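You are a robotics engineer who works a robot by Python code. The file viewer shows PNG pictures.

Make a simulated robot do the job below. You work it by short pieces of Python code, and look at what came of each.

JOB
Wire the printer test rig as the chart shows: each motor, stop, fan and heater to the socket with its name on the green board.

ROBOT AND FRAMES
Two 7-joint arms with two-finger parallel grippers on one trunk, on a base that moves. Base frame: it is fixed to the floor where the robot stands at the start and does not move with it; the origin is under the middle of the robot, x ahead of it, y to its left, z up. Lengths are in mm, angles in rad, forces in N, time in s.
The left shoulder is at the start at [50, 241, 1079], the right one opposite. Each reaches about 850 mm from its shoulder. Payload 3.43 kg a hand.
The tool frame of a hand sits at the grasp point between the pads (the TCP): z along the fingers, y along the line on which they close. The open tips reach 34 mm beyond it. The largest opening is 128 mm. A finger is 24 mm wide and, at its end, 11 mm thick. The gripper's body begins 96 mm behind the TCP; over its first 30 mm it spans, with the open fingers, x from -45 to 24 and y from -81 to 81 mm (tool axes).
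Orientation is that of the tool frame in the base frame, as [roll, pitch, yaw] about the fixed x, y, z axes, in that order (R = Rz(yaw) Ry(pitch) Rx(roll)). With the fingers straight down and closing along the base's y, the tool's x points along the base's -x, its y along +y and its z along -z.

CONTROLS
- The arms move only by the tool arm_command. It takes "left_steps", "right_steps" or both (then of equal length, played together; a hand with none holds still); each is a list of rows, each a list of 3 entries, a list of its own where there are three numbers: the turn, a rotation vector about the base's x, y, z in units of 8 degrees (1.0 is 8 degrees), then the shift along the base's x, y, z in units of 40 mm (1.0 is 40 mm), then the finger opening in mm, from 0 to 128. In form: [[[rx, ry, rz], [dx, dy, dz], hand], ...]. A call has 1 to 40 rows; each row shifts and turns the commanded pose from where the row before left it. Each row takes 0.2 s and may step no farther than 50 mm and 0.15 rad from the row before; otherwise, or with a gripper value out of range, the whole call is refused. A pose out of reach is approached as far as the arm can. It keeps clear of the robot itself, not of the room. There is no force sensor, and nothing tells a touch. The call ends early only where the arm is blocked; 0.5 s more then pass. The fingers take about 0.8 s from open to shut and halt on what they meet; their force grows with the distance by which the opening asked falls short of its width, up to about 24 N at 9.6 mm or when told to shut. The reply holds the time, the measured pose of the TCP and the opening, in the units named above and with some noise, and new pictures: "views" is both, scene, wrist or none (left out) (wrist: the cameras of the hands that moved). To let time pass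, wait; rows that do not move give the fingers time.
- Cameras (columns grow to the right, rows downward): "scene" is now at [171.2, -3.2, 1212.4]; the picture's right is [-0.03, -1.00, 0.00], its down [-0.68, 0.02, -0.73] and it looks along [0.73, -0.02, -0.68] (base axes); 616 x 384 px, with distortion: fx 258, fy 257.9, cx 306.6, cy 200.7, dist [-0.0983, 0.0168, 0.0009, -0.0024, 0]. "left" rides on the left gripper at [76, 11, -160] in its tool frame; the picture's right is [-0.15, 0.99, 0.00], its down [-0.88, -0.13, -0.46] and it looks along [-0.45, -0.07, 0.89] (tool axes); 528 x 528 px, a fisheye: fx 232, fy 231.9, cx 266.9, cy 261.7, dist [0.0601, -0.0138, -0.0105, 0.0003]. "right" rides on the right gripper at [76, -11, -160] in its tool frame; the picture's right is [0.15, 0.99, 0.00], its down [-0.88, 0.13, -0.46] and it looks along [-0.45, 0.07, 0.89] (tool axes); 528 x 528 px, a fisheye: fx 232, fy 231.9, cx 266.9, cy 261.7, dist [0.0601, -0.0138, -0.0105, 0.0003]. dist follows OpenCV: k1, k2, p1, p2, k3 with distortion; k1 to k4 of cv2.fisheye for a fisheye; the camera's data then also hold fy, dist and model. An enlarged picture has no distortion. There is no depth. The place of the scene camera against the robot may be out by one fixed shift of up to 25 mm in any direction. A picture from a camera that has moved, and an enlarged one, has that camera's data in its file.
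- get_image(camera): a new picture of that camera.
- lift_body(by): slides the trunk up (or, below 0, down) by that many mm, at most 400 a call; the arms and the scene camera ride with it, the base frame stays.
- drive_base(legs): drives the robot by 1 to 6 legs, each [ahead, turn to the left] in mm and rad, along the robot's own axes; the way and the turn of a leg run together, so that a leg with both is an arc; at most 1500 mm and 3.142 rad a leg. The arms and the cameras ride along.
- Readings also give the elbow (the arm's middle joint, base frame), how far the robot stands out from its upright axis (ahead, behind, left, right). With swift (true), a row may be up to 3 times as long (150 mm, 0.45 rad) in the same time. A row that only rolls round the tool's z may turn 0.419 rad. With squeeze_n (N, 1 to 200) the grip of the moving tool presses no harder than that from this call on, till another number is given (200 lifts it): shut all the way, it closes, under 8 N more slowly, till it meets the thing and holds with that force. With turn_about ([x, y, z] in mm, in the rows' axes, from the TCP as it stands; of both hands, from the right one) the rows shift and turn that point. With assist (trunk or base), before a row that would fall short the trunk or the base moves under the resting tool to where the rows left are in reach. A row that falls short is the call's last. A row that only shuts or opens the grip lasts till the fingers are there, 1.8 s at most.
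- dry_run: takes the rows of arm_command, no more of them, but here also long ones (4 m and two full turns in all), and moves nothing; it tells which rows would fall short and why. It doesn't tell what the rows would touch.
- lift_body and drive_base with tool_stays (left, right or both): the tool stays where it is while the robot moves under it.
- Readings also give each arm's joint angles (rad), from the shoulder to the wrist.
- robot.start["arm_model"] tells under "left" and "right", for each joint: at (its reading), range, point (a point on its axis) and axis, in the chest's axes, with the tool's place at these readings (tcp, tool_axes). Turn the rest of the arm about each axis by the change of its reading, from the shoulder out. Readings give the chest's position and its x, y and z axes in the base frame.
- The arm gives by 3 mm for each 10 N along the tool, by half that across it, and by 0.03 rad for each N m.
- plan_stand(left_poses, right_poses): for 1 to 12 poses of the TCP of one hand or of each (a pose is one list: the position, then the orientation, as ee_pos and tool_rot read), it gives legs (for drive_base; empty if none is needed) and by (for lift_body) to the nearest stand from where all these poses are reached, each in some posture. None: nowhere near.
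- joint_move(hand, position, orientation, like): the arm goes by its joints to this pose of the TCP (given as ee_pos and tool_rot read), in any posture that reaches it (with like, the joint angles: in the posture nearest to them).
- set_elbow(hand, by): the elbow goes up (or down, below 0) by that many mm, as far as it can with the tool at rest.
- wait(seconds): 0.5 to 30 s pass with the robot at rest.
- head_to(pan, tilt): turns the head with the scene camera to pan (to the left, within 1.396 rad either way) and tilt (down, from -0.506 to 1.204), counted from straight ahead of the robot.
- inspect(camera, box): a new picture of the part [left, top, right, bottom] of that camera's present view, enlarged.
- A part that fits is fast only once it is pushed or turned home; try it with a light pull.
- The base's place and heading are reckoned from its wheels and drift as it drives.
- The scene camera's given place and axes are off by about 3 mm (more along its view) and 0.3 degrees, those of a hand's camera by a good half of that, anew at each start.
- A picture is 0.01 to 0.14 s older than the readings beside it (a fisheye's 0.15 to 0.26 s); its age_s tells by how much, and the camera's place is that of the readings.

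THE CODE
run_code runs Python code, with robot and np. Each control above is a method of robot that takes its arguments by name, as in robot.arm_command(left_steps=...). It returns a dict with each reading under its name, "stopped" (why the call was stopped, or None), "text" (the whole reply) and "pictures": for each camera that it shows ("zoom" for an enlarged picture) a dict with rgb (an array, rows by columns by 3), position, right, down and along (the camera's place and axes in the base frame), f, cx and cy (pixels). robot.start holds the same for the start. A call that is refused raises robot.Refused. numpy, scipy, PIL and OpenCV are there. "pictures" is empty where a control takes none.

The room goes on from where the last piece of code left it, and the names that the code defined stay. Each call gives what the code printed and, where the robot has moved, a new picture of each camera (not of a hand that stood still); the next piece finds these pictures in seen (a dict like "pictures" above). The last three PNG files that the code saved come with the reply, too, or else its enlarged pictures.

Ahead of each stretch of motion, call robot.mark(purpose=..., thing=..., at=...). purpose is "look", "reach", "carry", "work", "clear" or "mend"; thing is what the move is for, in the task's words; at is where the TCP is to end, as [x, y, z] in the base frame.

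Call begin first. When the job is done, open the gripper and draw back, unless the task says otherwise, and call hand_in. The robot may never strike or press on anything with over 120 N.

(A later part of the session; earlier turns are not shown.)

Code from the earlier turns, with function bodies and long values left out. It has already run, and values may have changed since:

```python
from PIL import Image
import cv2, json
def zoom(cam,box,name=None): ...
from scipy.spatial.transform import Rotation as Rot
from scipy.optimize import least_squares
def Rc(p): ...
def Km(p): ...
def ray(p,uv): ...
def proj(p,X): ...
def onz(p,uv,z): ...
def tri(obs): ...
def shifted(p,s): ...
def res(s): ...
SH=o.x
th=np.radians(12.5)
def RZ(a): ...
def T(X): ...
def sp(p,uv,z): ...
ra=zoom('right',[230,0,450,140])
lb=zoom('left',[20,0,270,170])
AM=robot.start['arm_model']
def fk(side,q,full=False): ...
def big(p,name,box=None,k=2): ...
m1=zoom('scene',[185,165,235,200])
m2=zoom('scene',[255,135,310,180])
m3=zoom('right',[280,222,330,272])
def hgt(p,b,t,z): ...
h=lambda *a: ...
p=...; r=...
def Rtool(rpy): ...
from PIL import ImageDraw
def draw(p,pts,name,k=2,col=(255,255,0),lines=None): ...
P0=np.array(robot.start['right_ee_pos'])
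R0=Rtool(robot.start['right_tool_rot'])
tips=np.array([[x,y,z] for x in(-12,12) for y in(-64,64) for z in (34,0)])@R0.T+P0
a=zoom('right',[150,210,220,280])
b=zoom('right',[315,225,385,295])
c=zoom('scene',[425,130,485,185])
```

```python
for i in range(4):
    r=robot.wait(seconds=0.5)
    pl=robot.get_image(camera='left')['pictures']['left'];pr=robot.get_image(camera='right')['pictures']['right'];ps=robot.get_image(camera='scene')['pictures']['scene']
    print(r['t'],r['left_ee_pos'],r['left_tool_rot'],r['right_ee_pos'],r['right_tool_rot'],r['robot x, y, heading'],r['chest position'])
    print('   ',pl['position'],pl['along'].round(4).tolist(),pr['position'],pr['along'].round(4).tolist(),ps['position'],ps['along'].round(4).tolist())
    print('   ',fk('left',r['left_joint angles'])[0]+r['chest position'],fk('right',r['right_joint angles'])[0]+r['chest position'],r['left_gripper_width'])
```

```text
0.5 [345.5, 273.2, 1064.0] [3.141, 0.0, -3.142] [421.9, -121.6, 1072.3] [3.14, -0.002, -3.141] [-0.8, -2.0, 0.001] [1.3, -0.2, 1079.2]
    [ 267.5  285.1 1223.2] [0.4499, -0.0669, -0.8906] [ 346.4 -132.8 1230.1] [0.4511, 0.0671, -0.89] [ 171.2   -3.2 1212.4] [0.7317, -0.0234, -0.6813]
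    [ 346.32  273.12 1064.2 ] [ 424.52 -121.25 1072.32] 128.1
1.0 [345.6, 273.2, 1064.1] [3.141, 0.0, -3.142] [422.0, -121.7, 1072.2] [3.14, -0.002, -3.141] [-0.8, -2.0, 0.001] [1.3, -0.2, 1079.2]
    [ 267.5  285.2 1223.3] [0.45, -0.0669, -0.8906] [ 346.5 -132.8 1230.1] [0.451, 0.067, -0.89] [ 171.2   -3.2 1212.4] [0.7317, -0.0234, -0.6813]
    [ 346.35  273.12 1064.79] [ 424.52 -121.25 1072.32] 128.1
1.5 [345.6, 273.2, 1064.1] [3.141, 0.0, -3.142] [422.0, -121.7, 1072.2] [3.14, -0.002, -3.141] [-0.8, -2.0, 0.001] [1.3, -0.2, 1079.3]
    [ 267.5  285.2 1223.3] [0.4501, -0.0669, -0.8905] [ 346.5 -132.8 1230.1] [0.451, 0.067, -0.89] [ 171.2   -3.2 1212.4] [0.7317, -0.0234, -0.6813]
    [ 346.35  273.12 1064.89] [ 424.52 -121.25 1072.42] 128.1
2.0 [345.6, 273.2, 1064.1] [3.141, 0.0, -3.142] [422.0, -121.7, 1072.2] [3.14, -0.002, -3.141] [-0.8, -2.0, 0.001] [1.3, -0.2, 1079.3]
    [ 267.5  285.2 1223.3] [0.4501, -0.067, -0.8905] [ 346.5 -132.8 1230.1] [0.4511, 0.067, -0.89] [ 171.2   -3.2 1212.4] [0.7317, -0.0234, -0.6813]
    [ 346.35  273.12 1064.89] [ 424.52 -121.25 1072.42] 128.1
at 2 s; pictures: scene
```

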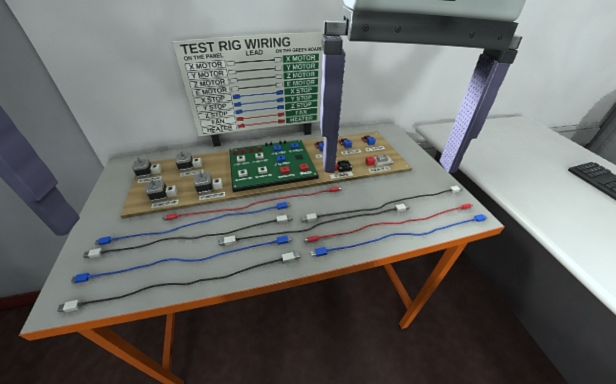

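```python
import time
def unit(v): v=np.array(v,float); return v/np.linalg.norm(v)
def tool_from(t,n,al=45):
    a=np.radians(al); t=unit(t); n=unit(n-np.dot(n,t)*t)
    z=np.sin(a)*t-np.cos(a)*n; x=np.cos(a)*t+np.sin(a)*n
    return np.array([x,np.cross(z,x),z]).T
UP=np.array([0,0,1.]); EV=np.array([0,1.,0])
def grasp_pose(C,t,ztab,tA=-7,hA=1.2,al=45):
    R=tool_from(t,UP,al); A=np.array([C[0],C[1],ztab+hA])+unit(t)*tA
    return A-R@[-12,0,34],R
def ins_pose(H,n,hax=5,tA=-7,al=45,up=0):
    R=tool_from(-UP,np.array(n,float),al); A=np.array(H,float)+UP*(12-tA+up)-unit(n)*(hax-1.2)
    return A-R@[-12,0,34],R
def ik(side,P,R,q0,elb=None,it=60):
    q=np.array(q0,float); lim=np.array(AM[side]['range'])
    for i in range(it):
        p,r,pts,ax=fk(side,q,True)
        e=np.r_[(P-p)/300,Rot.from_matrix(R@r.T).as_rotvec()]
        J=np.r_[np.cross(ax,p-pts).T/300,ax.T]
        if elb is not None:
            Je=np.cross(ax,pts[3]-pts).T/300; Je[:,3:]=0; Ji=np.linalg.pinv(J,1e-3)
            N=np.eye(7)-Ji@J; dq=Ji@e; dq+=N@np.linalg.pinv(Je@N,1e-2)@((elb-pts[3])/300-Je@dq)*.5
        else: dq=J.T@np.linalg.solve(J@J.T+1e-4*np.eye(6),e)
        m=np.abs(dq).max()
        q=q+dq*min(1,.4/max(m,1e-9))
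        if m<1e-4: break
    p,r,pts,ax=fk(side,q,True)
    return q,np.linalg.norm(P-p),np.minimum(q-lim[:,0],lim[:,1]-q).min(),pts
def segd(a,b,lo,hi):
    X=a+(b-a)*np.linspace(0,1,12)[:,None]; return np.linalg.norm(np.maximum(0,np.maximum(lo-X,X-hi)),axis=1).min()
def scan(side,P,R):
    S=np.array(AM[side]['point'][1]); W=P-R[:,2]*236; d=np.linalg.norm(W-S); out=[]
    if d>606: return d,out
    e=(W-S)/d; a=(310.6**2-300.6**2+d*d)/(2*d); rr=np.sqrt(310.6**2-a*a)
    up=unit(UP-e*e[2]); o=np.cross(up,e)*(1 if side=='left' else -1)
    q=np.array([1.6,.6,-1.3,1.4,-1.2,1.5,0])*([1,1,-1,1,-1,1,1] if side=='left' else 1)
    for sw in range(-30,71,20):
        s_=np.radians(sw); E=S+a*e+rr*(o*np.cos(s_)+up*np.sin(s_))
        f=unit(W-E); ang=np.arccos(f@R[:,2])
        lo=np.array([-130,-150,-300]);hi=np.array([135,150,60])
        cl=min(segd(S+(E-S)*.3,E,lo,hi)-45,segd(E,W,lo,hi)-45,segd(W,P-R[:,2]*96,lo,hi)-80)
        out.append((sw,round(ang,2),int(cl)))
    return d,out
def okstr(side,P,R,ub,vb,lift):
    d,o=scan(side,P-[ub,vb,1079+lift],R)
    g=[x for x in o if x[1]<1.95 and x[2]>5]
    return '%3d %s'%(d,('sw %d..%d'%(g[0][0],g[-1][0]) if g and d>265 else 'NO '+str(o[3:4])))
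LE=dict(W1=((473,330),(488,-102)),B1=((534,328),(536,-96)),W2=((598,325),(599,-105)),B2=((629,307),(646,-116)),R1=((675,158),(669,-262)),W3=((564,19),(564,-407)),W4=((588,-174),(593,-600)),R2=((521,-163),(522,-583)),B3=((484,-168),(477,-585)))
for (ub,vb,names) in [(270,20,['R1','B2','W2','W3','B1','W1']),(190,20,['B1','W1']),(270,-280,['R1','W3','W4','R2','B3']),(190,-280,['R2','B3'])]:
  for lift in (0,120):
    print('stand',ub,vb,lift)
    for k in names:
        print('  ',k,'L',okstr('left',*grasp_pose(LE[k][0],EV,741),ub,vb,lift),'| R',okstr('right',*grasp_pose(LE[k][1],-EV,741),ub,vb,lift))
```

```text
stand 270 20 0
   R1 L 480 sw 30..50 | R 403 sw 30..70
   B2 L 367 sw 30..70 | R 460 sw 30..50
   W2 L 334 sw 30..70 | R 435 sw 30..50
   W3 L 514 NO [(30, np.float64(1.85), -13)] | R 280 sw 30..70
   B1 L 282 sw 30..70 | R 405 sw 30..30
   W1 L 238 NO [(30, np.float64(1.61), -12)] | R 377 NO [(30, np.float64(1.64), 3)]
stand 270 20 120
   R1 L 527 sw 10..50 | R 458 sw 10..70
   B2 L 427 sw 10..70 | R 509 sw 10..50
   W2 L 399 sw 10..70 | R 487 sw 10..30
   W3 L 558 NO [(30, np.float64(1.71), -28)] | R 354 sw -10..70
   B1 L 356 sw 10..70 | R 460 sw 10..30
   W1 L 322 NO [(30, np.float64(1.5), -12)] | R 435 NO [(30, np.float64(1.5), 3)]
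stand 190 20 0
   B1 L 346 sw 30..70 | R 453 sw 30..50
   W1 L 296 sw 30..70 | R 419 sw 30..50
stand 190 20 120
   B1 L 409 sw 10..70 | R 502 sw 10..30
   W1 L 367 sw 10..70 | R 472 sw 10..30
stand 270 -280 0
   R1 L 380 sw 10..70 | R 584 NO [(30, np.float64(1.93), -22)]
   W3 L 309 sw 30..70 | R 412 sw 30..50
   W4 L 442 sw 30..30 | R 324 sw 30..70
   R2 L 397 sw 30..30 | R 275 sw 30..70
   B3 L 383 NO [(30, np.float64(1.65), -1)] | R 243 NO [(30, np.float64(1.62), -8)]
stand 270 -280 120
   R1 L 438 sw -30..70 | R 623 NO []
   W3 L 378 sw 10..70 | R 466 sw 10..30
   W4 L 493 sw 10..30 | R 391 sw 10..70
   R2 L 452 sw 10..30 | R 351 sw 10..70
   B3 L 441 NO [(30, np.float64(1.51), -1)] | R 326 NO [(30, np.float64(1.5), -8)]
stand 190 -280 0
   R2 L 442 sw 30..50 | R 338 sw 30..70
   B3 L 424 sw 30..30 | R 301 sw 30..70
stand 190 -280 120
   R2 L 493 sw 10..30 | R 402 sw 10..70
   B3 L 476 sw 10..30 | R 371 sw 10..70
at 2 s; pictures: none, as the robot has not moved
```

```python
SO=dict(bY=(847,-30),bE=(847,-85),bX=(773,-30),bZ=(773,-85),bXS=(877,-145),bYS=(877,-200),bZS=(817,-145),bH=(757,-145),bF=(757,-200),pX=(870,220),pZ=(870,100),pE=(750,159),pY=(750,39),pXS=(857,-371),pYS=(857,-455),pZS=(857,-286),pH=(748,-402),pF=(748,-287))
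def io(side,k,n,ub,vb,lift): return okstr(side,*ins_pose([*SO[k],775],n*EV),ub,vb,lift)
for ub,vb,lift in [(280,20,0),(280,-30,0),(280,-30,80),(310,-30,80),(280,-260,0),(280,-260,80)]:
    print('stand',ub,vb,lift)
    print(' L leanR',[k+' '+io('left',k,-1,ub,vb,lift)[:14] for k in ('pX','pE','pZ','pY')])
    print(' L leanL',[k+' '+io('left',k,1,ub,vb,lift)[:14] for k in ('bXS','bYS','bZS','bH','bF')])
    print(' R leanR',[k+' '+io('right',k,-1,ub,vb,lift)[:14] for k in ('bX','bE','bZ','bY','pZS','pXS','pYS','pF','pH')])
    print(' pick',[k+' '+okstr('left',*grasp_pose(LE[k][0],EV,741),ub,vb,lift)[:13]+' | '+okstr('right',*grasp_pose(LE[k][1],-EV,741),ub,vb,lift)[:13] for k in (['R1','B2','W2','B1'] if vb>-100 else ['W3','W4','R2'])])
```

```text
stand 280 20 0
 L leanR ['pX 598 sw -30..70', 'pE 524 sw 30..50', 'pZ 655 NO []', 'pY 601 NO [(30, n']
 L leanL ['bXS 595 sw -30..70', 'bYS 616 NO []', 'bZS 540 sw -30..70', 'bH 487 sw -30..70', 'bF 513 sw -30..70']
 R leanR ['bX 454 sw -30..70', 'bE 530 sw -30..70', 'bZ 458 sw -30..70', 'bY 527 sw -30..70', 'pZS 596 sw -30..70', 'pXS 638 NO []', 'pYS 687 NO []', 'pF 503 sw -30..70', 'pH 571 sw -30..70']
 pick ['R1 472 sw 30..50 | 394 sw 30..70', 'B2 359 sw 30..70 | 453 sw 30..50', 'W2 326 sw 30..70 | 429 sw 30..50', 'B1 274 sw 30..70 | 400 sw 30..30']
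stand 280 -30 0
 L leanR ['pX 580 sw -10..70', 'pE 498 sw 30..70', 'pZ 629 NO []', 'pY 567 sw 30..30']
 L leanL ['bXS 579 sw -30..70', 'bYS 596 sw -30..70', 'bZS 522 sw -30..70', 'bH 467 sw -30..70', 'bF 489 sw -30..70']
 R leanR ['bX 456 sw -30..70', 'bE 527 sw -30..70', 'bZ 454 sw -30..70', 'bY 529 sw -30..70', 'pZS 576 sw -30..70', 'pXS 612 NO []', 'pYS 657 NO []', 'pF 479 sw -30..70', 'pH 540 sw -30..70']
 pick ['R1 443 sw 30..70 | 416 sw 30..70', 'B2 342 sw 30..70 | 487 sw 30..30', 'W2 310 sw 30..70 | 466 sw 30..30', 'B1 256 NO [(30,  | 440 NO [(30, ']
stand 280 -30 80
 L leanR ['pX 599 sw -30..70', 'pE 520 sw 10..70', 'pZ 647 NO []', 'pY 587 NO [(30, n']
 L leanL ['bXS 598 sw -30..70', 'bYS 615 NO []', 'bZS 544 sw -30..70', 'bH 491 sw -30..70', 'bF 511 sw -30..70']
 R leanR ['bX 481 sw -30..70', 'bE 548 sw -30..70', 'bZ 479 sw -30..70', 'bY 550 sw -30..70', 'pZS 596 sw -30..70', 'pXS 631 NO []', 'pYS 674 NO []', 'pF 502 sw -30..70', 'pH 560 sw -30..70']
 pick ['R1 474 sw 10..70 | 448 sw 10..70', 'B2 381 sw 10..70 | 515 sw 10..30', 'W2 353 sw 10..70 | 496 sw 10..10', 'B1 306 sw 10..70 | 471 sw 10..10']
stand 310 -30 80
 L leanR ['pX 572 sw -30..70', 'pE 496 sw 10..70', 'pZ 622 NO []', 'pY 566 sw 10..10']
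 L leanL ['bXS 571 sw -30..70', 'bYS 589 sw -30..70', 'bZS 517 sw -30..70', 'bH 465 sw -30..70', 'bF 487 sw -30..70']
 R leanR ['bX 453 sw -30..70', 'bE 520 sw -30..70', 'bZ 451 sw -30..70', 'bY 522 sw -30..70', 'pZS 569 sw -30..70', 'pXS 606 NO []', 'pYS 651 NO []', 'pF 478 sw -30..70', 'pH 538 sw -30..70']
 pick ['R1 453 sw 10..50 | 426 sw 10..70', 'B2 358 sw 10..70 | 497 sw 10..30', 'W2 331 sw 10..70 | 480 sw 10..10', 'B1 287 sw 10..70 | 459 sw 10..10']
stand 280 -260 0
 L leanR ['pX 551 sw -30..70', 'pE 432 sw 10..70', 'pZ 554 sw -10..70', 'pY 453 sw 30..70']
 L leanL ['bXS 560 sw -30..70', 'bYS 556 sw -30..70', 'bZS 502 sw -30..70', 'bH 444 sw -30..70', 'bF 439 sw -30..70']
 R leanR ['bX 531 sw -30..70', 'bE 571 sw -30..70', 'bZ 505 sw -30..70', 'bY 594 sw -30..50', 'pZS 537 sw -30..70', 'pXS 540 sw -30..70', 'pYS 557 sw -30..70', 'pF 430 sw -30..70', 'pH 441 sw -30..70']
 pick ['W3 310 sw 30..70 | 392 sw 30..50', 'W4 451 sw 30..30 | 310 sw 30..70', 'R2 408 sw 30..30 | 259 NO [(30, ']
stand 280 -260 80
 L leanR ['pX 571 sw -30..70', 'pE 458 sw -10..70', 'pZ 575 sw -30..70', 'pY 478 sw 10..70']
 L leanL ['bXS 580 sw -30..70', 'bYS 576 sw -30..70', 'bZS 524 sw -30..70', 'bH 469 sw -30..70', 'bF 464 sw -30..70']
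 R leanR ['bX 552 sw -30..50', 'bE 590 sw -30..70', 'bZ 527 sw -30..70', 'bY 613 NO []', 'pZS 558 sw -30..70', 'pXS 561 sw -30..70', 'pYS 577 sw -30..70', 'pF 456 sw -30..70', 'pH 466 sw -30..70']
 pick ['W3 353 sw 10..70 | 427 sw 10..30', 'W4 482 sw 10..30 | 353 sw 10..70', 'R2 441 sw 10..10 | 309 sw 10..70']
at 2 s; pictures: none, as the robot has not moved
```

```python
a=zoom('left',[150,0,270,150]);big(a,'a',k=1.6)
b=zoom('right',[245,0,385,130]);big(b,'b',k=1.6)
def ony(p,uv,y): d=ray(p,uv); return p['position']+d*(y-p['position'][1])/d[1]
for uv in [(420,125),(405,215),(388,42),(440,240),(455,290)]: print(uv,[ony(lb,uv,y).round().tolist() for y in (120,150,175)])
print(tri([(ra,(172,182)),(lb,(368,238))]))
r=robot.plan_stand(left_poses=[[900,300,820,3.14,0,3.14]]);print(r['text'])
```

```text
(420, 125) [[-369.0, 120.0, 233.0], [-253.0, 150.0, 412.0], [-157.0, 175.0, 562.0]]
(405, 215) [[-50.0, 120.0, 588.0], [8.0, 150.0, 703.0], [56.0, 175.0, 800.0]]
(388, 42) [[-363.0, 120.0, 399.0], [-249.0, 150.0, 549.0], [-153.0, 175.0, 673.0]]
(440, 240) [[-139.0, 120.0, 293.0], [-65.0, 150.0, 462.0], [-4.0, 175.0, 603.0]]
(455, 290) [[-60.0, 120.0, 217.0], [-0.0, 150.0, 400.0], [49.0, 175.0, 552.0]]
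(array([-14.36,  44.26, 580.96]), array([19.18, 19.18]))
legs: [[225.0, 0.0], [0.0, -1.047]]
by: 0.0
at 2 s; pictures: scene, a.png, b.png
```

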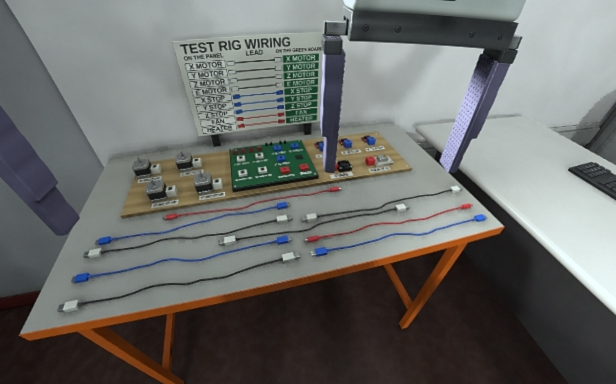

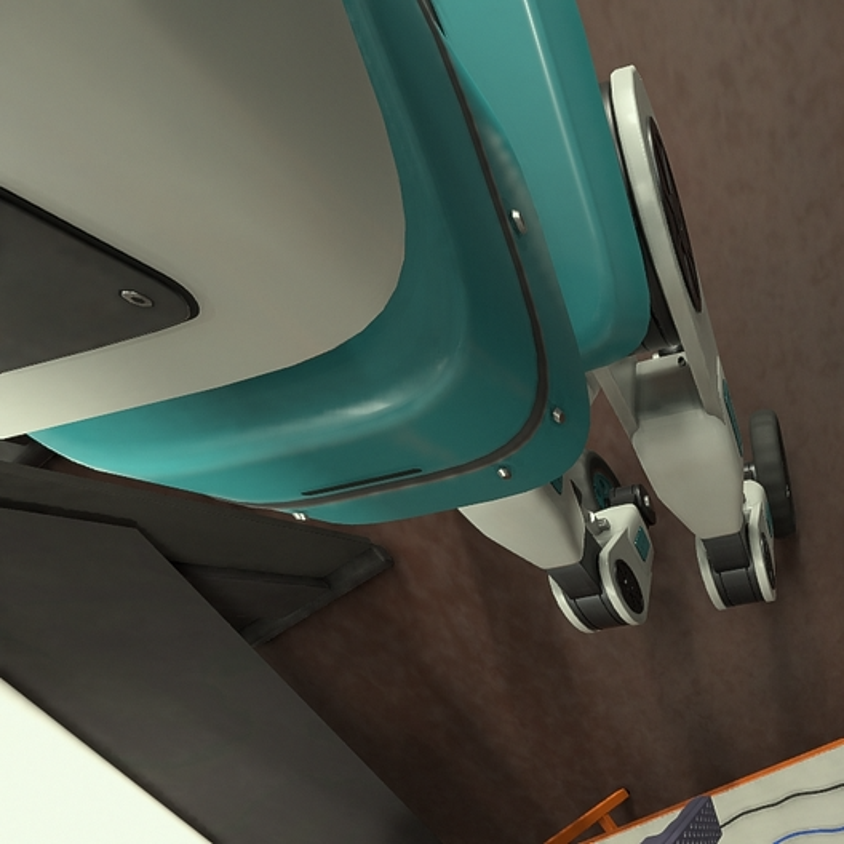

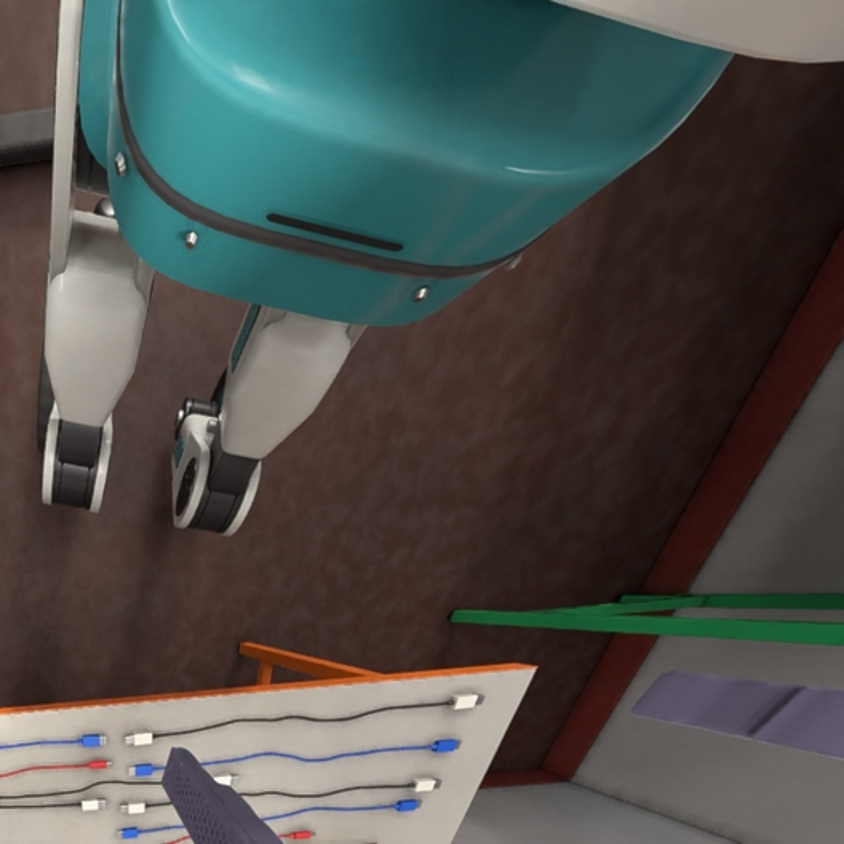

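```python
def look(cam,X,half=50,sh=None):
    p=robot.get_image(camera=cam)['pictures'][cam]
    if sh is not None: p=shifted(p,sh)
    u,v=proj(p,X); H,W=p['rgb'].shape[:2]; hy=half*H/W
    u=np.clip(u,half,W-half);v=np.clip(v,hy,H-hy)
    return zoom(cam,[int(u-half),int(v-hy),int(u+half),int(v+hy)])
def B0(u,v,z): return RZ(th)@[u,v,z]
V0={k:look('scene',B0(*uv,775),40,SH) for k,uv in SO.items()}
def arc(legs,x=0,y=0,h=0):
    for L,a in legs:
        c=L*np.sinc(a/2/np.pi); x+=c*np.cos(h+a/2);y+=c*np.sin(h+a/2);h+=a
    return np.array([x,y,h])
tg=B0(293,10,0)
o=least_squares(lambda x:arc([[x[0],x[1]],[x[0],th-x[1]]],-.8,-2,0)[:2]-tg[:2],[150,.3]);legs=[[round(o.x[0],1),round(o.x[1],3)],[round(o.x[0],1),round(th-o.x[1],3)]];print(legs)
robot.mark(purpose='reach',thing='fan lead',at=[565,380,1064])
r=robot.drive_base(legs=legs);print(r['text'])
r=robot.head_to(pan=-0.1,tilt=1.02);print(r['text'])
```

```text
[[np.float64(148.1), np.float64(0.407)], [np.float64(148.1), np.float64(-0.189)]]
t: 5.2
left_ee_pos: [563.4, 410.2, 1062.4]
left_tool_rot: [-3.14, 0.0, -2.936]
left_gripper_width: 128.1
left_joint angles: [-0.227, 2.299, 0.672, 1.97, -0.789, 1.573, -2.403]
left_elbow: [299.7, 548.0, 1286.8]
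right_ee_pos: [719.9, 40.2, 1072.4]
right_tool_rot: [3.14, 0.001, -2.937]
right_gripper_width: 128.0
right_joint angles: [1.894, 0.483, -1.257, 1.599, -1.241, 2.009, -1.908]
right_elbow: [666.8, -224.9, 1173.3]
trunk travel left (down, up): [-250.0, 151.0]
robot x, y, heading: [281.6, 72.6, 0.204]
stands out: [468.0, 280.0, 539.0, 437.0]
chest position: [281.7, 72.6, 1078.9]
chest axes: [[0.9788, 0.2049, -0.0001], [-0.2049, 0.9788, 0.0], [0.0001, 0.0001, 1.0]]
head pan, tilt: [-0.031, 0.749]
t: 6.4
left_ee_pos: [563.5, 410.2, 1062.5]
left_tool_rot: [-3.14, 0.0, -2.936]
left_gripper_width: 128.1
left_joint angles: [-0.227, 2.299, 0.672, 1.97, -0.789, 1.573, -2.403]
left_elbow: [299.7, 548.0, 1286.8]
right_ee_pos: [720.0, 40.2, 1072.4]
right_tool_rot: [3.14, 0.001, -2.937]
right_gripper_width: 128.0
right_joint angles: [1.894, 0.483, -1.257, 1.599, -1.241, 2.009, -1.908]
right_elbow: [666.8, -224.9, 1173.3]
trunk travel left (down, up): [-250.0, 151.0]
robot x, y, heading: [281.7, 72.6, 0.204]
stands out: [468.0, 280.0, 539.0, 437.0]
chest position: [281.8, 72.6, 1079.0]
chest axes: [[0.9788, 0.2048, 0.0], [-0.2048, 0.9788, 0.0], [0.0, 0.0, 1.0]]
head pan, tilt: [-0.099, 1.019]
at 6 s; pictures: scene, right, left, 081_zoom.png, 083_zoom.png, 085_zoom.png
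```

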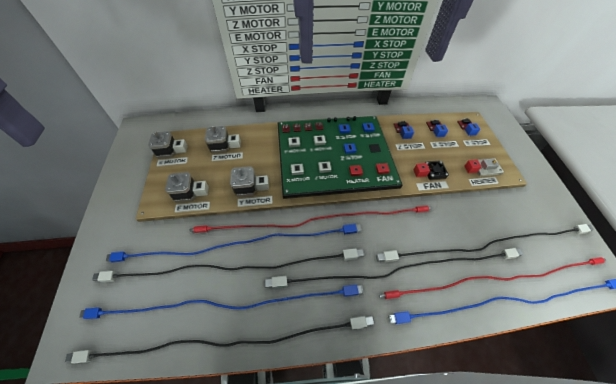

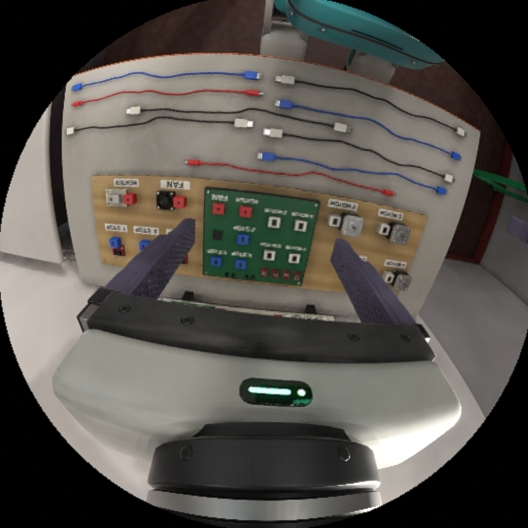

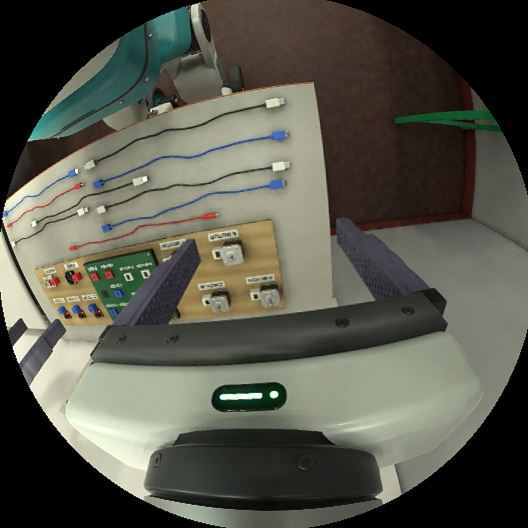

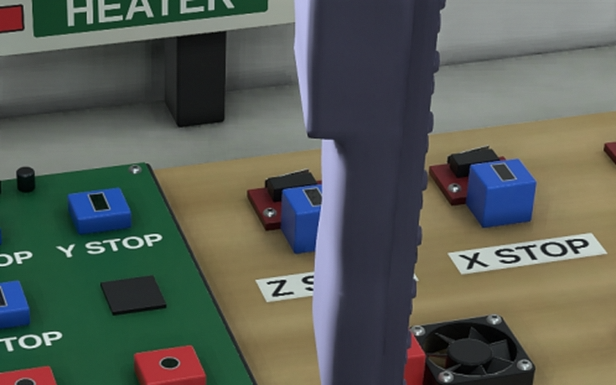

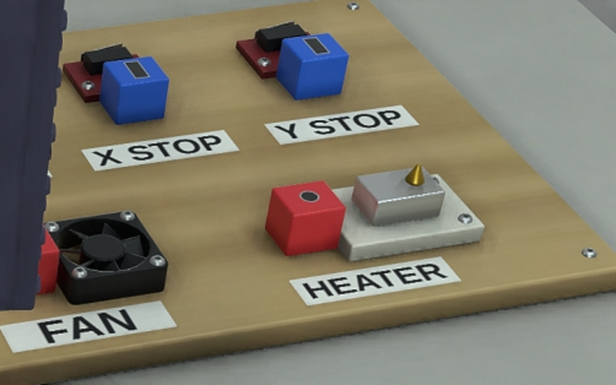

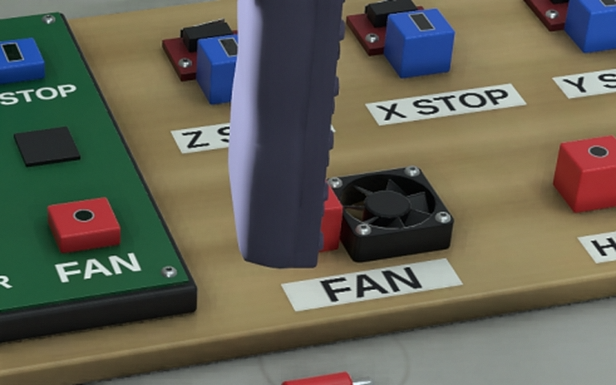

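```python
def plane(p,O,ex,ey,w,h,res=8):
    xs=(np.arange(int(w*res))+.5)/res-w/2; ys=(np.arange(int(h*res))+.5)/res-h/2
    X=O+xs[None,:,None]*ex+ys[:,None,None]*ey
    uv=proj(p,X.reshape(-1,3)).reshape(len(ys),len(xs),2).astype(np.float32)
    return cv2.remap(p['rgb'],uv[...,0],uv[...,1],cv2.INTER_CUBIC),X
def EU(): return RZ(th)[:,0]
def EVv(): return RZ(th)[:,1]
def findhole(p,X,kind,w=44,res=6):
    im,G=plane(p,np.array(X,float),-EVv(),-EU(),w,w,res)
    g=im.astype(np.float32).max(axis=2)
    hw,hh={'W':(8.9,12.4),'B':(5.3,12.4),'R':(6,6)}[kind]
    n=int(19*res)//2*2+1; yy,xx=(np.mgrid[:n,:n]-n//2)/res
    sd=(np.hypot(xx,yy)-3 if kind=='R' else np.maximum(abs(xx)-hw/2,abs(yy)-hh/2))
    tp=np.clip(sd*2+.5,0,1).astype(np.float32)
    m=cv2.matchTemplate(g,tp,cv2.TM_CCOEFF_NORMED); _,sc_,_,(x,y)=cv2.minMaxLoc(m); x+=n//2;y+=n//2
    sub=g[y-n//2:y+n//2+1,x-n//2:x+n//2+1]; lo=np.median(sub[sd<-1]); hi=np.median(sub[(sd>.2)&(sd<2)])
    wgt=np.clip(((lo+hi)/2-sub)/(hi-lo)*3+.5,0,1)*(sd<.9)
    C=G[y,x]-EVv()*(wgt*xx).sum()/wgt.sum()-EU()*(wgt*yy).sum()/wgt.sum()
    im=im.copy(); q=((C-G[0,0])@np.array([-EVv(),-EU()]).T*res); cv2.drawMarker(im,tuple(int(round(t)) for t in q),(255,255,0),0,9,1)
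    return C,sc_,im
def kind(k): return 'B' if k.endswith('S') else 'R' if k[1] in 'HF' else 'W'
def sheet(ims,name,cols=6):
    h=max(i.shape[0] for i in ims);w=max(i.shape[1] for i in ims);rows=-(-len(ims)//cols)
    S=np.zeros((rows*h,min(cols,len(ims))*w,3),np.uint8)
    for i,m in enumerate(ims): S[i//cols*h:i//cols*h+m.shape[0],i%cols*w:i%cols*w+m.shape[1]]=m
    Image.fromarray(S).save(name+'.png')
RA=r
OB={};VA={}
SH1=np.array([13,-17,-4.])
for cam,nm in (('scene','a'),('right','b'),('left','c')):
    ims=[]
    for k,uv in SO.items():
        X=B0(*uv,775); p=look(cam,X,40 if cam=='scene' else 30,SH1 if cam=='scene' else None); VA[cam,k]=p
        q=shifted(p,SH1) if cam=='scene' else p
        C,sc_,im=findhole(q,X,kind(k),w=56); OB[cam,k]=(proj(q,C),sc_); ims.append(cv2.resize(im,(168,168),interpolation=cv2.INTER_AREA))
        print(cam,k,T(C)[:2],round(sc_,2),end='; ')
    sheet(ims,nm);print()
```

```text
scene bY [856.94 -38.27] 0.92; scene bE [856.57 -94.91] 0.93; scene bX [779.8  -37.73] 0.92; scene bZ [779.34 -94.39] 0.93; scene bXS [ 886.74 -156.71] 0.93; scene bYS [ 886.19 -213.13] 0.93; scene bZS [ 825.16 -156.48] 0.92; scene bH [ 763.49 -156.26] 0.92; scene bF [ 762.95 -212.67] 0.92; scene pX [882.95 218.73] 0.92; scene pZ [881.82  95.21] 0.93; scene pE [759.46 157.68] 0.92; scene pY [758.37  34.31] 0.92; scene pXS [ 867.11 -390.36] 0.74; scene pYS [ 844.27 -443.81] 0.58; scene pZS [ 867.83 -304.13] 0.93; scene pH [ 754.56 -420.99] 0.89; scene pF [ 755.59 -298.63] 0.93; 
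right bY [853.97 -35.4 ] 0.94; right bE [854.44 -91.09] 0.94; right bX [778.01 -35.9 ] 0.94; right bZ [778.51 -91.47] 0.93; right bXS [ 885.31 -151.71] 0.94; right bYS [ 885.68 -207.64] 0.94; right bZS [ 824.48 -152.09] 0.94; right bH [ 763.67 -152.46] 0.93; right bF [ 764.01 -208.36] 0.93; right pX [875.91 215.47] 0.95; right pZ [866.35 115.59] 0.34; right pE [755.86 154.71] 0.95; right pY [756.59  33.95] 0.94; right pXS [ 871.17 -384.32] 0.67; right pYS [ 871.75 -470.81] 0.95; right pZS [ 872.24 -275.8 ] 0.31; right pH [ 759.98 -415.59] 0.94; right pF [ 759.14 -293.89] 0.93; 
left bY [857.   -27.99] 0.39; left bE [867.13 -68.1 ] 0.35; left bX [777.48 -40.4 ] 0.88; left bZ [777.34 -96.21] 0.94; left bXS [ 891.54 -128.23] 0.29; left bYS [ 884.13 -212.18] 0.95; left bZS [ 823.21 -156.75] 0.95; left bH [ 762.38 -156.99] 0.94; left bF [ 762.57 -212.56] 0.94; left pX [877.1  213.94] 0.93; left pZ [877.43  92.74] 0.89; left pE [755.75 152.92] 0.92; left pY [735.29  54.68] 0.34; left pXS [ 867.6  -385.99] 0.95; left pYS [ 867.74 -471.33] 0.95; left pZS [ 867.7  -300.52] 0.95; left pH [ 756.94 -416.59] 0.95; left pF [ 756.75 -295.82] 0.96;
at 6 s; pictures: a.png, b.png, c.png
```

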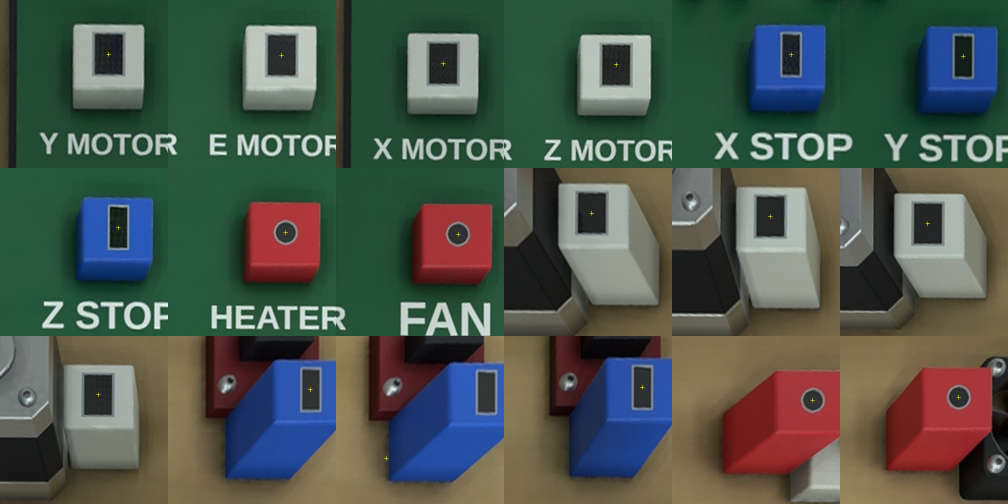

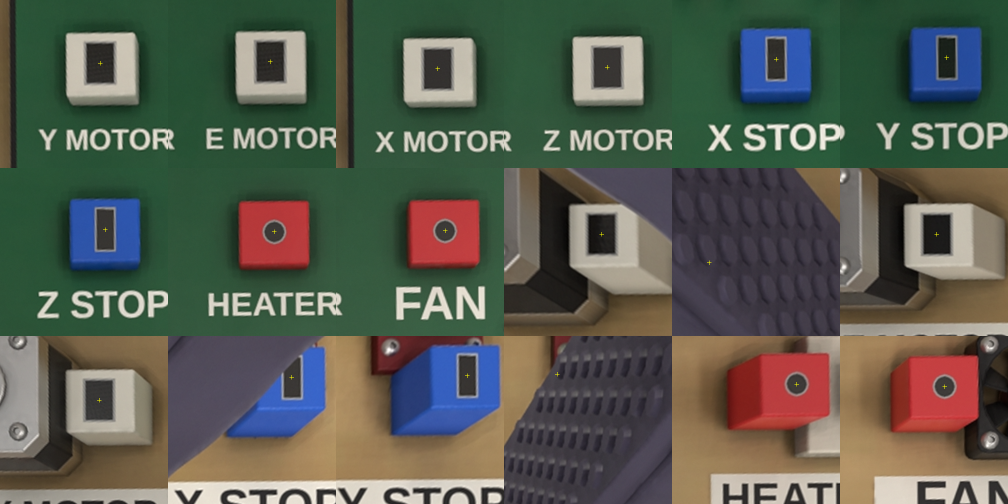

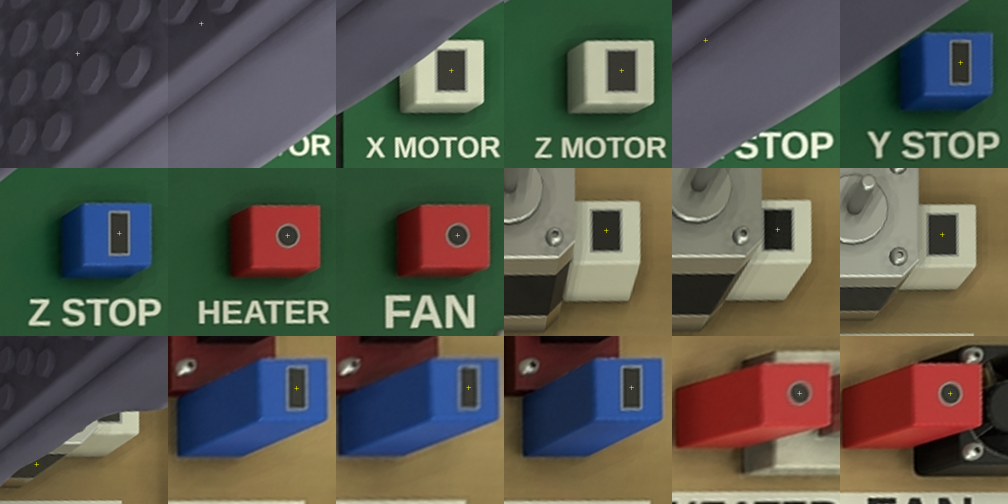

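```python
fr1=zoom('right',[150,210,220,280]);fr2=zoom('right',[315,225,385,295])
fl1=zoom('left',[160,220,230,290]);fl2=zoom('left',[310,200,380,270])
sheet([fl1['rgb'],fl2['rgb']],'a')
fs1=zoom('scene',[280,30,340,70]);fs2=zoom('scene',[405,30,465,70]);fs3=zoom('scene',[0,105,60,145])
sheet([fs1['rgb'],fs2['rgb'],fs3['rgb']],'b',cols=2)
```

```text
at 6 s; pictures: a.png, b.png
```

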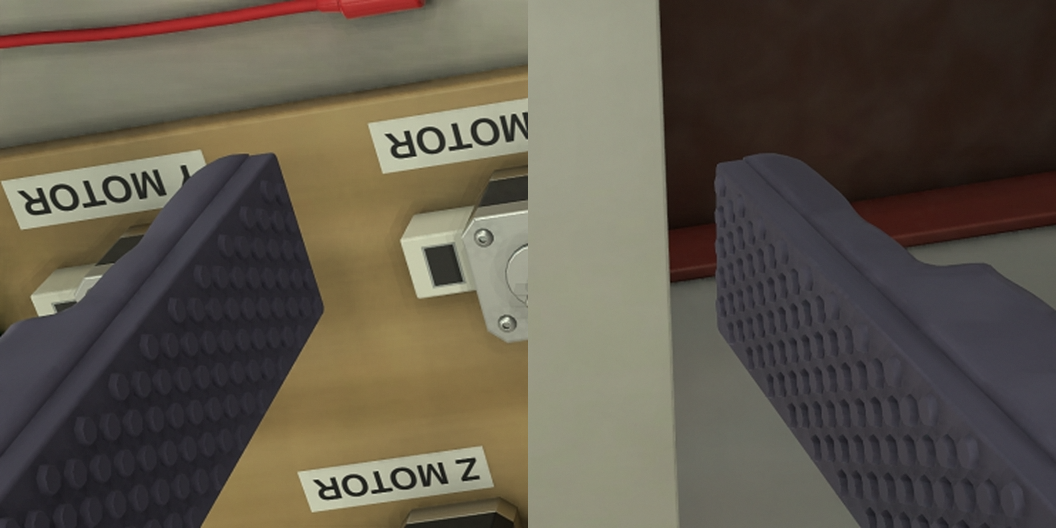

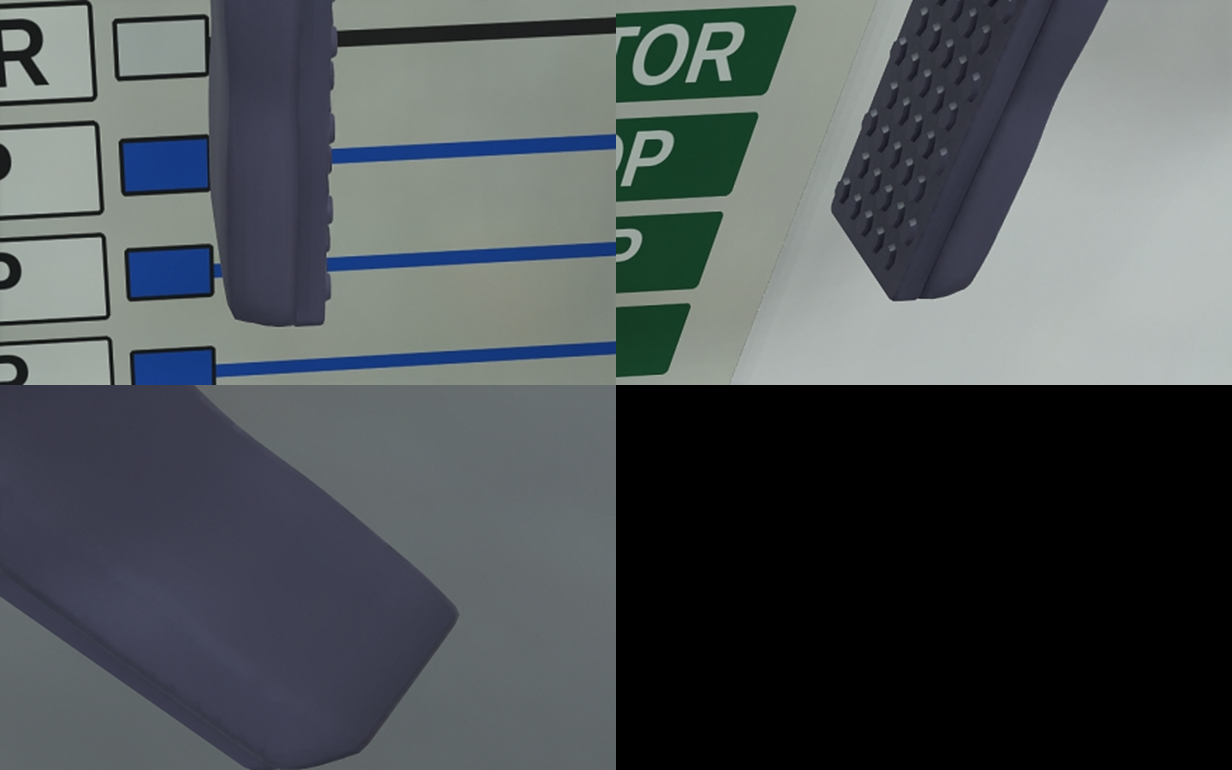

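```python
def rv(w): return Rot.from_rotvec(w).as_matrix()
def tp(st,side): return np.array(st[side+'_ee_pos']),Rtool(st[side+'_tool_rot'])
def Rch(st): return RZ(st['robot x, y, heading'][2])
def corr(p,cam,st,c):
    F=Rch(st) if cam=='scene' else tp(st,cam)[1]
    Q=F@rv(c[3:])@F.T; q=dict(p); q['position']=p['position']+F@c[:3]
    for k in ('right','down','along'): q[k]=Q@p[k]
    return q
OB['scene','pXS']=(None,0);
FO=[('right',fr1,'right',1,-1,(354.5,96.5)),('right',fr1,'right',-1,-1,(356.5,261)),('right',fr2,'right',1,1,(151,117.5)),('right',fr2,'right',-1,1,(105,267.5)),
('left',fl1,'left',1,-1,(274,152.5)),('left',fl1,'left',-1,-1,(324,310)),('left',fl2,'left',1,1,(717-528,164)),('left',fl2,'left',-1,1,(718-528,329)),
('scene',fs1,'right',1,1,(324,325)),('scene',fs2,'right',1,-1,(892-616,301)),('scene',fs2,'right',-1,-1,(831-616,209))]
keys=list(SO); cams=['scene','left','right']
NOM=dict(bY=(0,0),bE=(0,-55),bX=(-75,0),bZ=(-75,-55),bXS=(30,-115),bYS=(30,-170),bZS=(-30,-115),bH=(-90,-115),bF=(-90,-170))
def unpack(x): return {c:x[6*i:6*i+6]*[1,1,1,.001,.001,.001] for i,c in enumerate(cams)},x[18:20],x[20:23],x[23:].reshape(-1,2)
def resb(x,show=False):
    C,zz,fg,XY=unpack(x); e=[]
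    for i,k in enumerate(keys):
        X=np.r_[XY[i],zz[0] if k[0]=='b' else zz[1]]
        for c in cams:
            uv,sc_=OB[c,k]
            if sc_<.9 and not (c,k)==('scene','pH'): continue
            q=corr(VA[c,k],c,RA,C[c]); d=(proj(q,X)-uv)/q['f']*np.linalg.norm(X-q['position']); e+=list(d/.15)
            if show and abs(d).max()>.3: print(c,k,d)
    for c,p,sd,sx,sy,uv in FO:
        P,R=tp(RA,sd); X=P+R@[sx*fg[0],sy*fg[1],fg[2]]; q=corr(p,c,RA,C[c]); d=(proj(q,X)-uv)/q['f']*np.linalg.norm(X-q['position']); e+=list(d/(.25 if c==sd else .6))
        if show: print(c,sd,sx,sy,d)
    e+=list(x[:3]/15)+list(x[3:6]/5)+list(x[6:9]/1.7)+list(x[9:12]/3)+list(x[12:15]/1.7)+list(x[15:18]/3)+list((fg-[11.8,64.8,34])/[.3,.5,.3])
    return np.array(e)
x0=np.r_[10,-17,0,np.zeros(15),781,778,11.8,64.8,34,np.concatenate([B0(*SO[k],0)[:2] for k in keys])]
o=least_squares(resb,x0);resb(o.x,True);C,zz,fg,XY=unpack(o.x);print(o.x[:18].reshape(3,6),zz,fg,o.cost)
print({k:T(np.r_[XY[i],0])[:2].round(1).tolist() for i,k in enumerate(keys)})
print(np.sqrt(np.diag(np.linalg.inv(o.jac.T@o.jac)))[:25])
```

```text
right right 1 -1 [ 0.1 -0.2]
right right -1 -1 [-0.22 -0.39]
right right 1 1 [0.04 0.13]
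right right -1 1 [-0.01  0.43]
left left 1 -1 [ 0.13 -0.02]
left left -1 -1 [ 0.07 -0.11]
left left 1 1 [-0.1  -0.07]
left left -1 1 [-0.06 -0.03]
scene right 1 1 [-0.26 -0.56]
scene right 1 -1 [ 0.06 -0.02]
scene right -1 -1 [-0.16 -0.4 ]
[[ 11.1  -18.21  -7.64  -5.27  -0.78   6.57]
 [  1.34   1.32  -0.2    4.29  -0.54   1.53]
 [  3.62  -0.12  -3.51  -2.92   1.64   4.42]] [783.56 781.59] [11.72 64.93 34.11] 21.782148207335222
{'bY': [847.5, -36.2], 'bE': [847.7, -91.2], 'bX': [772.5, -36.2], 'bZ': [772.6, -91.3], 'bXS': [877.8, -151.2], 'bYS': [877.9, -206.4], 'bZS': [817.8, -151.4], 'bH': [757.8, -151.5], 'bF': [757.9, -206.6], 'pX': [871.8, 213.9], 'pZ': [872.1, 93.9], 'pE': [752.1, 153.9], 'pY': [752.3, 33.8], 'pXS': [863.2, -381.9], 'pYS': [863.5, -467.2], 'pZS': [863.2, -296.6], 'pH': [753.3, -412.3], 'pF': [753.1, -291.8]}
[0.54 0.48 0.53 0.77 1.33 1.05 0.31 0.18 0.6  0.53 1.06 0.77 0.34 0.25 0.56 0.85 1.5  0.86 0.52 0.54 0.09 0.17 0.29 0.52 0.27]
at 6 s; pictures: none, as the robot has not moved
```

```python
from scipy.spatial import ConvexHull, Delaunay
from scipy.ndimage import map_coordinates, gaussian_filter
CAL=C; ST=RA; th=np.radians(12.62)
HOLE={k:np.r_[XY[i],zz[0] if k[0]=='b' else zz[1]] for i,k in enumerate(keys)}
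BASE={}
def base(cam):
    key=(cam,ST['t'])
    if key not in BASE: BASE[key]=robot.get_image(camera=cam)['pictures'][cam]
    return corr(BASE[key],cam,ST,CAL[cam])
def shot(cam,X,mm=45,minhalf=14):
    p=base(cam); u,v=proj(p,X); H,W=p['rgb'].shape[:2]
    d=np.linalg.norm(X-p['position']) if cam!='scene' else (X-p['position'])@p['along']
    hy=max(mm*p['f']/d,minhalf); hx=hy*W/H
    u=np.clip(u,hx,W-hx);v=np.clip(v,hy,H-hy)
    raw=zoom(cam,[int(round(t)) for t in (u-hx,v-hy,u+hx,v+hy)])
    q=corr(raw,cam,ST,CAL[cam]); q['raw']=raw;q['cam']=cam;q['st']={k:v for k,v in ST.items() if k not in('pictures','text')}
    return q
_sp=np.array([[np.cos(a)*np.cos(b),np.sin(a)*np.cos(b),np.sin(b)] for a in np.radians(np.arange(0,91,22.5)) for b in np.radians(np.arange(0,91,22.5))])
def rbox(c,h,r): return np.concatenate([np.array(c)+(np.array(h)-r+_sp*r)*[a,b,d] for a in(-1,1) for b in(-1,1) for d in(-1,1)])
_an=np.linspace(0,2*np.pi,32,endpoint=False)
def lathe(prof): return np.concatenate([np.c_[np.full(32,x),r*np.cos(_an),r*np.sin(_an)] for x,r in prof])
DIM=dict(W=dict(L=24,W=16,H=11,tl=12,tw=11.7,th=8,r=1.2,c=1.),B=dict(L=24,W=15,H=8.5,tl=9,tw=11.5,th=4.5,r=1.2,c=.8),R=dict(L=24,W=12,H=12,tl=9,tw=5.3,th=5.3,r=.8,c=.8))
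def parts(kd,D=None):
    D=D or DIM[kd]; L=D['L']/2; c=D['c']
    if kd=='R':
        r=D['W']/2; body=lathe([(-L,r-D['r']),(-L+D['r'],r),(L-D['r'],r),(L,r-D['r'])]); t=D['tw']/2
        tip=lathe([(L,t),(L+D['tl']-c*1.5,t),(L+D['tl'],t-c)])
    else:
        body=rbox([0,0,0],[L,D['W']/2,D['H']/2],D['r'])
        tip=np.array([[x,a*(D['tw']/2-k),b*(D['th']/2-k)] for x,k in((L,0),(L+D['tl']-c*1.5,0),(L+D['tl'],c)) for a in(-1,1) for b in(-1,1)])
    rel=lathe([(-L,3.3),(-L-7,2.6),(-L-16,3)])
    return body,tip,rel
def fingers(st,side,pad=1.):
    P,R=tp(st,side); g=st[side+'_gripper_width']/2; out=[]
    for s_ in(-1,1):
        out.append(np.array([[x,s_*y,z] for x in(-12-pad,12+pad) for y,z in((g-pad,34+pad),(g+11+pad,34+pad),(g-pad,-96),(g+20,-96),(g+20,-5))])@R.T+P)
    return out
def hidden(cam,X,V):
    eq=ConvexHull(V).equations; d=cam-X; d/=np.linalg.norm(d,axis=1)[:,None]
    a=X@eq[:,:3].T+eq[:,3]; b=d@eq[:,:3].T
    with np.errstate(all='ignore'): t=-a/b
    lo=np.where(b<0,t,-1e9).max(1); hi=np.where(b>0,t,1e9).min(1)
    return hi>np.maximum(lo,-.3)
def sil(p,kd,Cc,R,D=None,occ=(),step=.8):
    PS=parts(kd,D); Wd=[v@R.T+Cc for v in PS]; out=[]
    for j in (0,1):
        uv=proj(p,Wd[j]); hv=ConvexHull(uv).vertices; sc=p['f']/((Cc-p['position'])@p['along']); I=[];Nn=[]
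        seg=np.linalg.norm(uv[np.roll(hv,-1)]-uv[hv],axis=1); cum=np.r_[0,np.cumsum(seg)]
        for s_ in np.arange(0,cum[-1],step*sc):
            i=np.searchsorted(cum,s_,'right')-1; a,b=hv[i],hv[(i+1)%len(hv)]; e=unit(uv[b]-uv[a]); I.append((a,b,(s_-cum[i])/seg[i])); Nn.append([e[1],-e[0]])
        I=np.array(I);a=I[:,0].astype(int);b=I[:,1].astype(int);f=I[:,2:]; X=Wd[j][a]*(1-f)+Wd[j][b]*f; Nn=np.array(Nn)
        Xo=X+(Nn[:,:1]*p['right']+Nn[:,1:]*p['down'])*.7; ok=np.ones(len(X),bool)
        for V in [Wd[1-j],Wd[2]]+list(occ): ok&=~hidden(p['position'],Xo,V)
        oth=Delaunay(proj(p,Wd[1-j])).find_simplex(proj(p,Xo))>=0
        if j==1: ok&=~(oth&((PS[1][a]*(1-f)+PS[1][b]*f)[:,0]<(D or DIM[kd])['L']/2+1.0))
        out.append((a[ok],b[ok],f[ok],Nn[ok],X[ok]))
    return out,sc
def edges(p,uv,Nn,rng):
    if 'g' not in p: p['g']=gaussian_filter(np.sqrt(p['rgb'].astype(np.float32))*16,(1,1,0))
    s_=np.arange(-rng-1.5,rng+1.6,.5); Q=uv[:,None]+Nn[:,None]*s_[None,:,None]; Tn=Nn[:,::-1]*[1,-1]; pr=0
    for k in(-2,0,2):
        Qk=Q+k*Tn[:,None]; pr=pr+np.stack([map_coordinates(p['g'][...,c],[Qk[...,1],Qk[...,0]],order=1,mode='nearest') for c in range(3)],-1)/3
    G=np.linalg.norm(pr[:,6:]-pr[:,:-6],axis=2); ss=s_[3:-3]
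    pk=np.zeros_like(G,bool); pk[:,1:-1]=(G[:,1:-1]>=G[:,2:])&(G[:,1:-1]>G[:,:-2])
    Gw=np.minimum(G,60)*(1+G/2000)*pk*np.exp(-.5*(ss/(rng*.8))**2); i=Gw.argmax(1); n=np.arange(len(i)); i=np.clip(i,1,len(ss)-2)
    g0,g1,g2=G[n,i-1],G[n,i],G[n,i+1]; off=ss[i]+.5*np.clip(.5*(g0-g2)/np.minimum(g0-2*g1+g2,-1e-6),-1,1)
    return uv+Nn*off[:,None],np.clip((g1-8)/25,0,1)*(Gw.max(1)>0)
def fit(views,kd,posef,x0,sig,dimf=None,rngs=(3,2,1.2,.8,.6),wt=None):
    # views: list of (picture, occluders); posef(x,picture)->(C,R)
    x=np.array(x0,float);x0=x.copy(); sig=np.array(sig,float)
    for rg in rngs:
        M=[]
        for vi,(p,occ) in enumerate(views):
            Cc,R=posef(x,p); S_,sc=sil(p,kd,Cc,R,dimf(x) if dimf else None,occ)
            for j,(a,b,f,Nn,X) in enumerate(S_):
                if len(a)<2: continue
                E,w=edges(p,proj(p,X),Nn,max(rg*sc,2.5)); M.append((p,j,a,b,f,Nn,E,w*(wt[vi] if wt else 1),sc))
        def rs(x):
            PS=parts(kd,dimf(x) if dimf else None); e=[]
            for p,j,a,b,f,Nn,E,w,sc in M:
                Cc,R=posef(x,p); d=((proj(p,(PS[j][a]*(1-f)+PS[j][b]*f)@R.T+Cc)-E)*Nn).sum(1)/sc; k=rg*.3
                e.append(w*np.sign(d)*k*np.sqrt(np.log1p((d/k)**2))/.4)
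            return np.concatenate(e+[(x-x0)/sig])
        o=least_squares(rs,x,x_scale=sig,diff_step=None,max_nfev=15);x=o.x
    return x,np.sqrt(np.diag(np.linalg.inv(o.jac.T@o.jac))),np.sqrt(np.mean(o.fun**2))*.4
def over(p,kd,Cc,R,D=None,occ=(),size=400,mm=28,extra=None,at=None):
    S_,sc=sil(p,kd,Cc,R,D,occ,step=1.2); c=proj(p,Cc+R[:,0]*4 if at is None else at); k=size/(2*mm*sc)
    A=np.array([[k,0,size/2-k*c[0]],[0,k,size/2-k*c[1]]]); im=cv2.warpAffine(p['rgb'],A,(size,size),flags=cv2.INTER_CUBIC)
    for X,col in [(S_[0][4],(0,255,0)),(S_[1][4],(255,0,255))]+([(extra,(255,255,0))] if extra is not None else []):
        if len(X):
            for uv in proj(p,X).reshape(-1,2): cv2.circle(im,tuple(((uv*k+A[:,2])*16).round().astype(int)),12,col,-1,cv2.LINE_AA,4)
    return im
def blob(p,X,kd,w=70):
    im,G=plane(p,X,-EVv(),-EU(),w,w*.6,3); f=im.astype(float); r_,g_,b_=f[...,0],f[...,1],f[...,2]
    m={'R':r_-(g_+b_)/2,'B':b_-(r_+g_)/2,'W':f.min(2)}[kd].astype(np.float32)
    m=cv2.blur(m,(66,int(DIM[kd]['W']*2.8))); yy,xx=np.mgrid[:m.shape[0],:m.shape[1]]; m=m*np.exp(-((yy-m.shape[0]/2)/150)**2); i=np.unravel_index(m.argmax(),m.shape); return G[i]
ims=[];TAB=[]
for nm,e in [('R1',0),('R1',1),('B2',1),('B2',0),('W2',1),('W2',0)]:
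    kd=nm[0]; X=B0(LE[nm][e][0]+4,LE[nm][e][1]-6,753); X=blob(shot('right',X,50),X,kd)
    vs=[(shot(c,X,40),()) for c in cams]; print(nm,e,T(X),T(tri([(p,proj(p,blob(p,X,kd))) for p,_ in vs])[0]))
    TAB.append((nm,e,X,vs))
sheet([over(p,nm[0],X,RZ(th+np.pi/2*(1-2*e)),size=260) for nm,e,X,vs in TAB for p,_ in vs],'a')
```

```text
R1 0 [672.5  151.83 753.  ] [671.74 148.67 757.98]
R1 1 [ 670.83 -273.17  753.  ] [ 670.29 -272.04  758.06]
B2 1 [ 645.5  -123.17  753.  ] [ 645.11 -123.36  757.08]
B2 0 [631.5  301.83 753.  ] [631.3  297.63 757.9 ]
W2 1 [ 595.5  -125.17  753.  ] [ 597.31 -120.9   752.56]
W2 0 [595.17 313.5  753.  ] [595.8  306.44 760.74]
at 6 s; pictures: a.png
```

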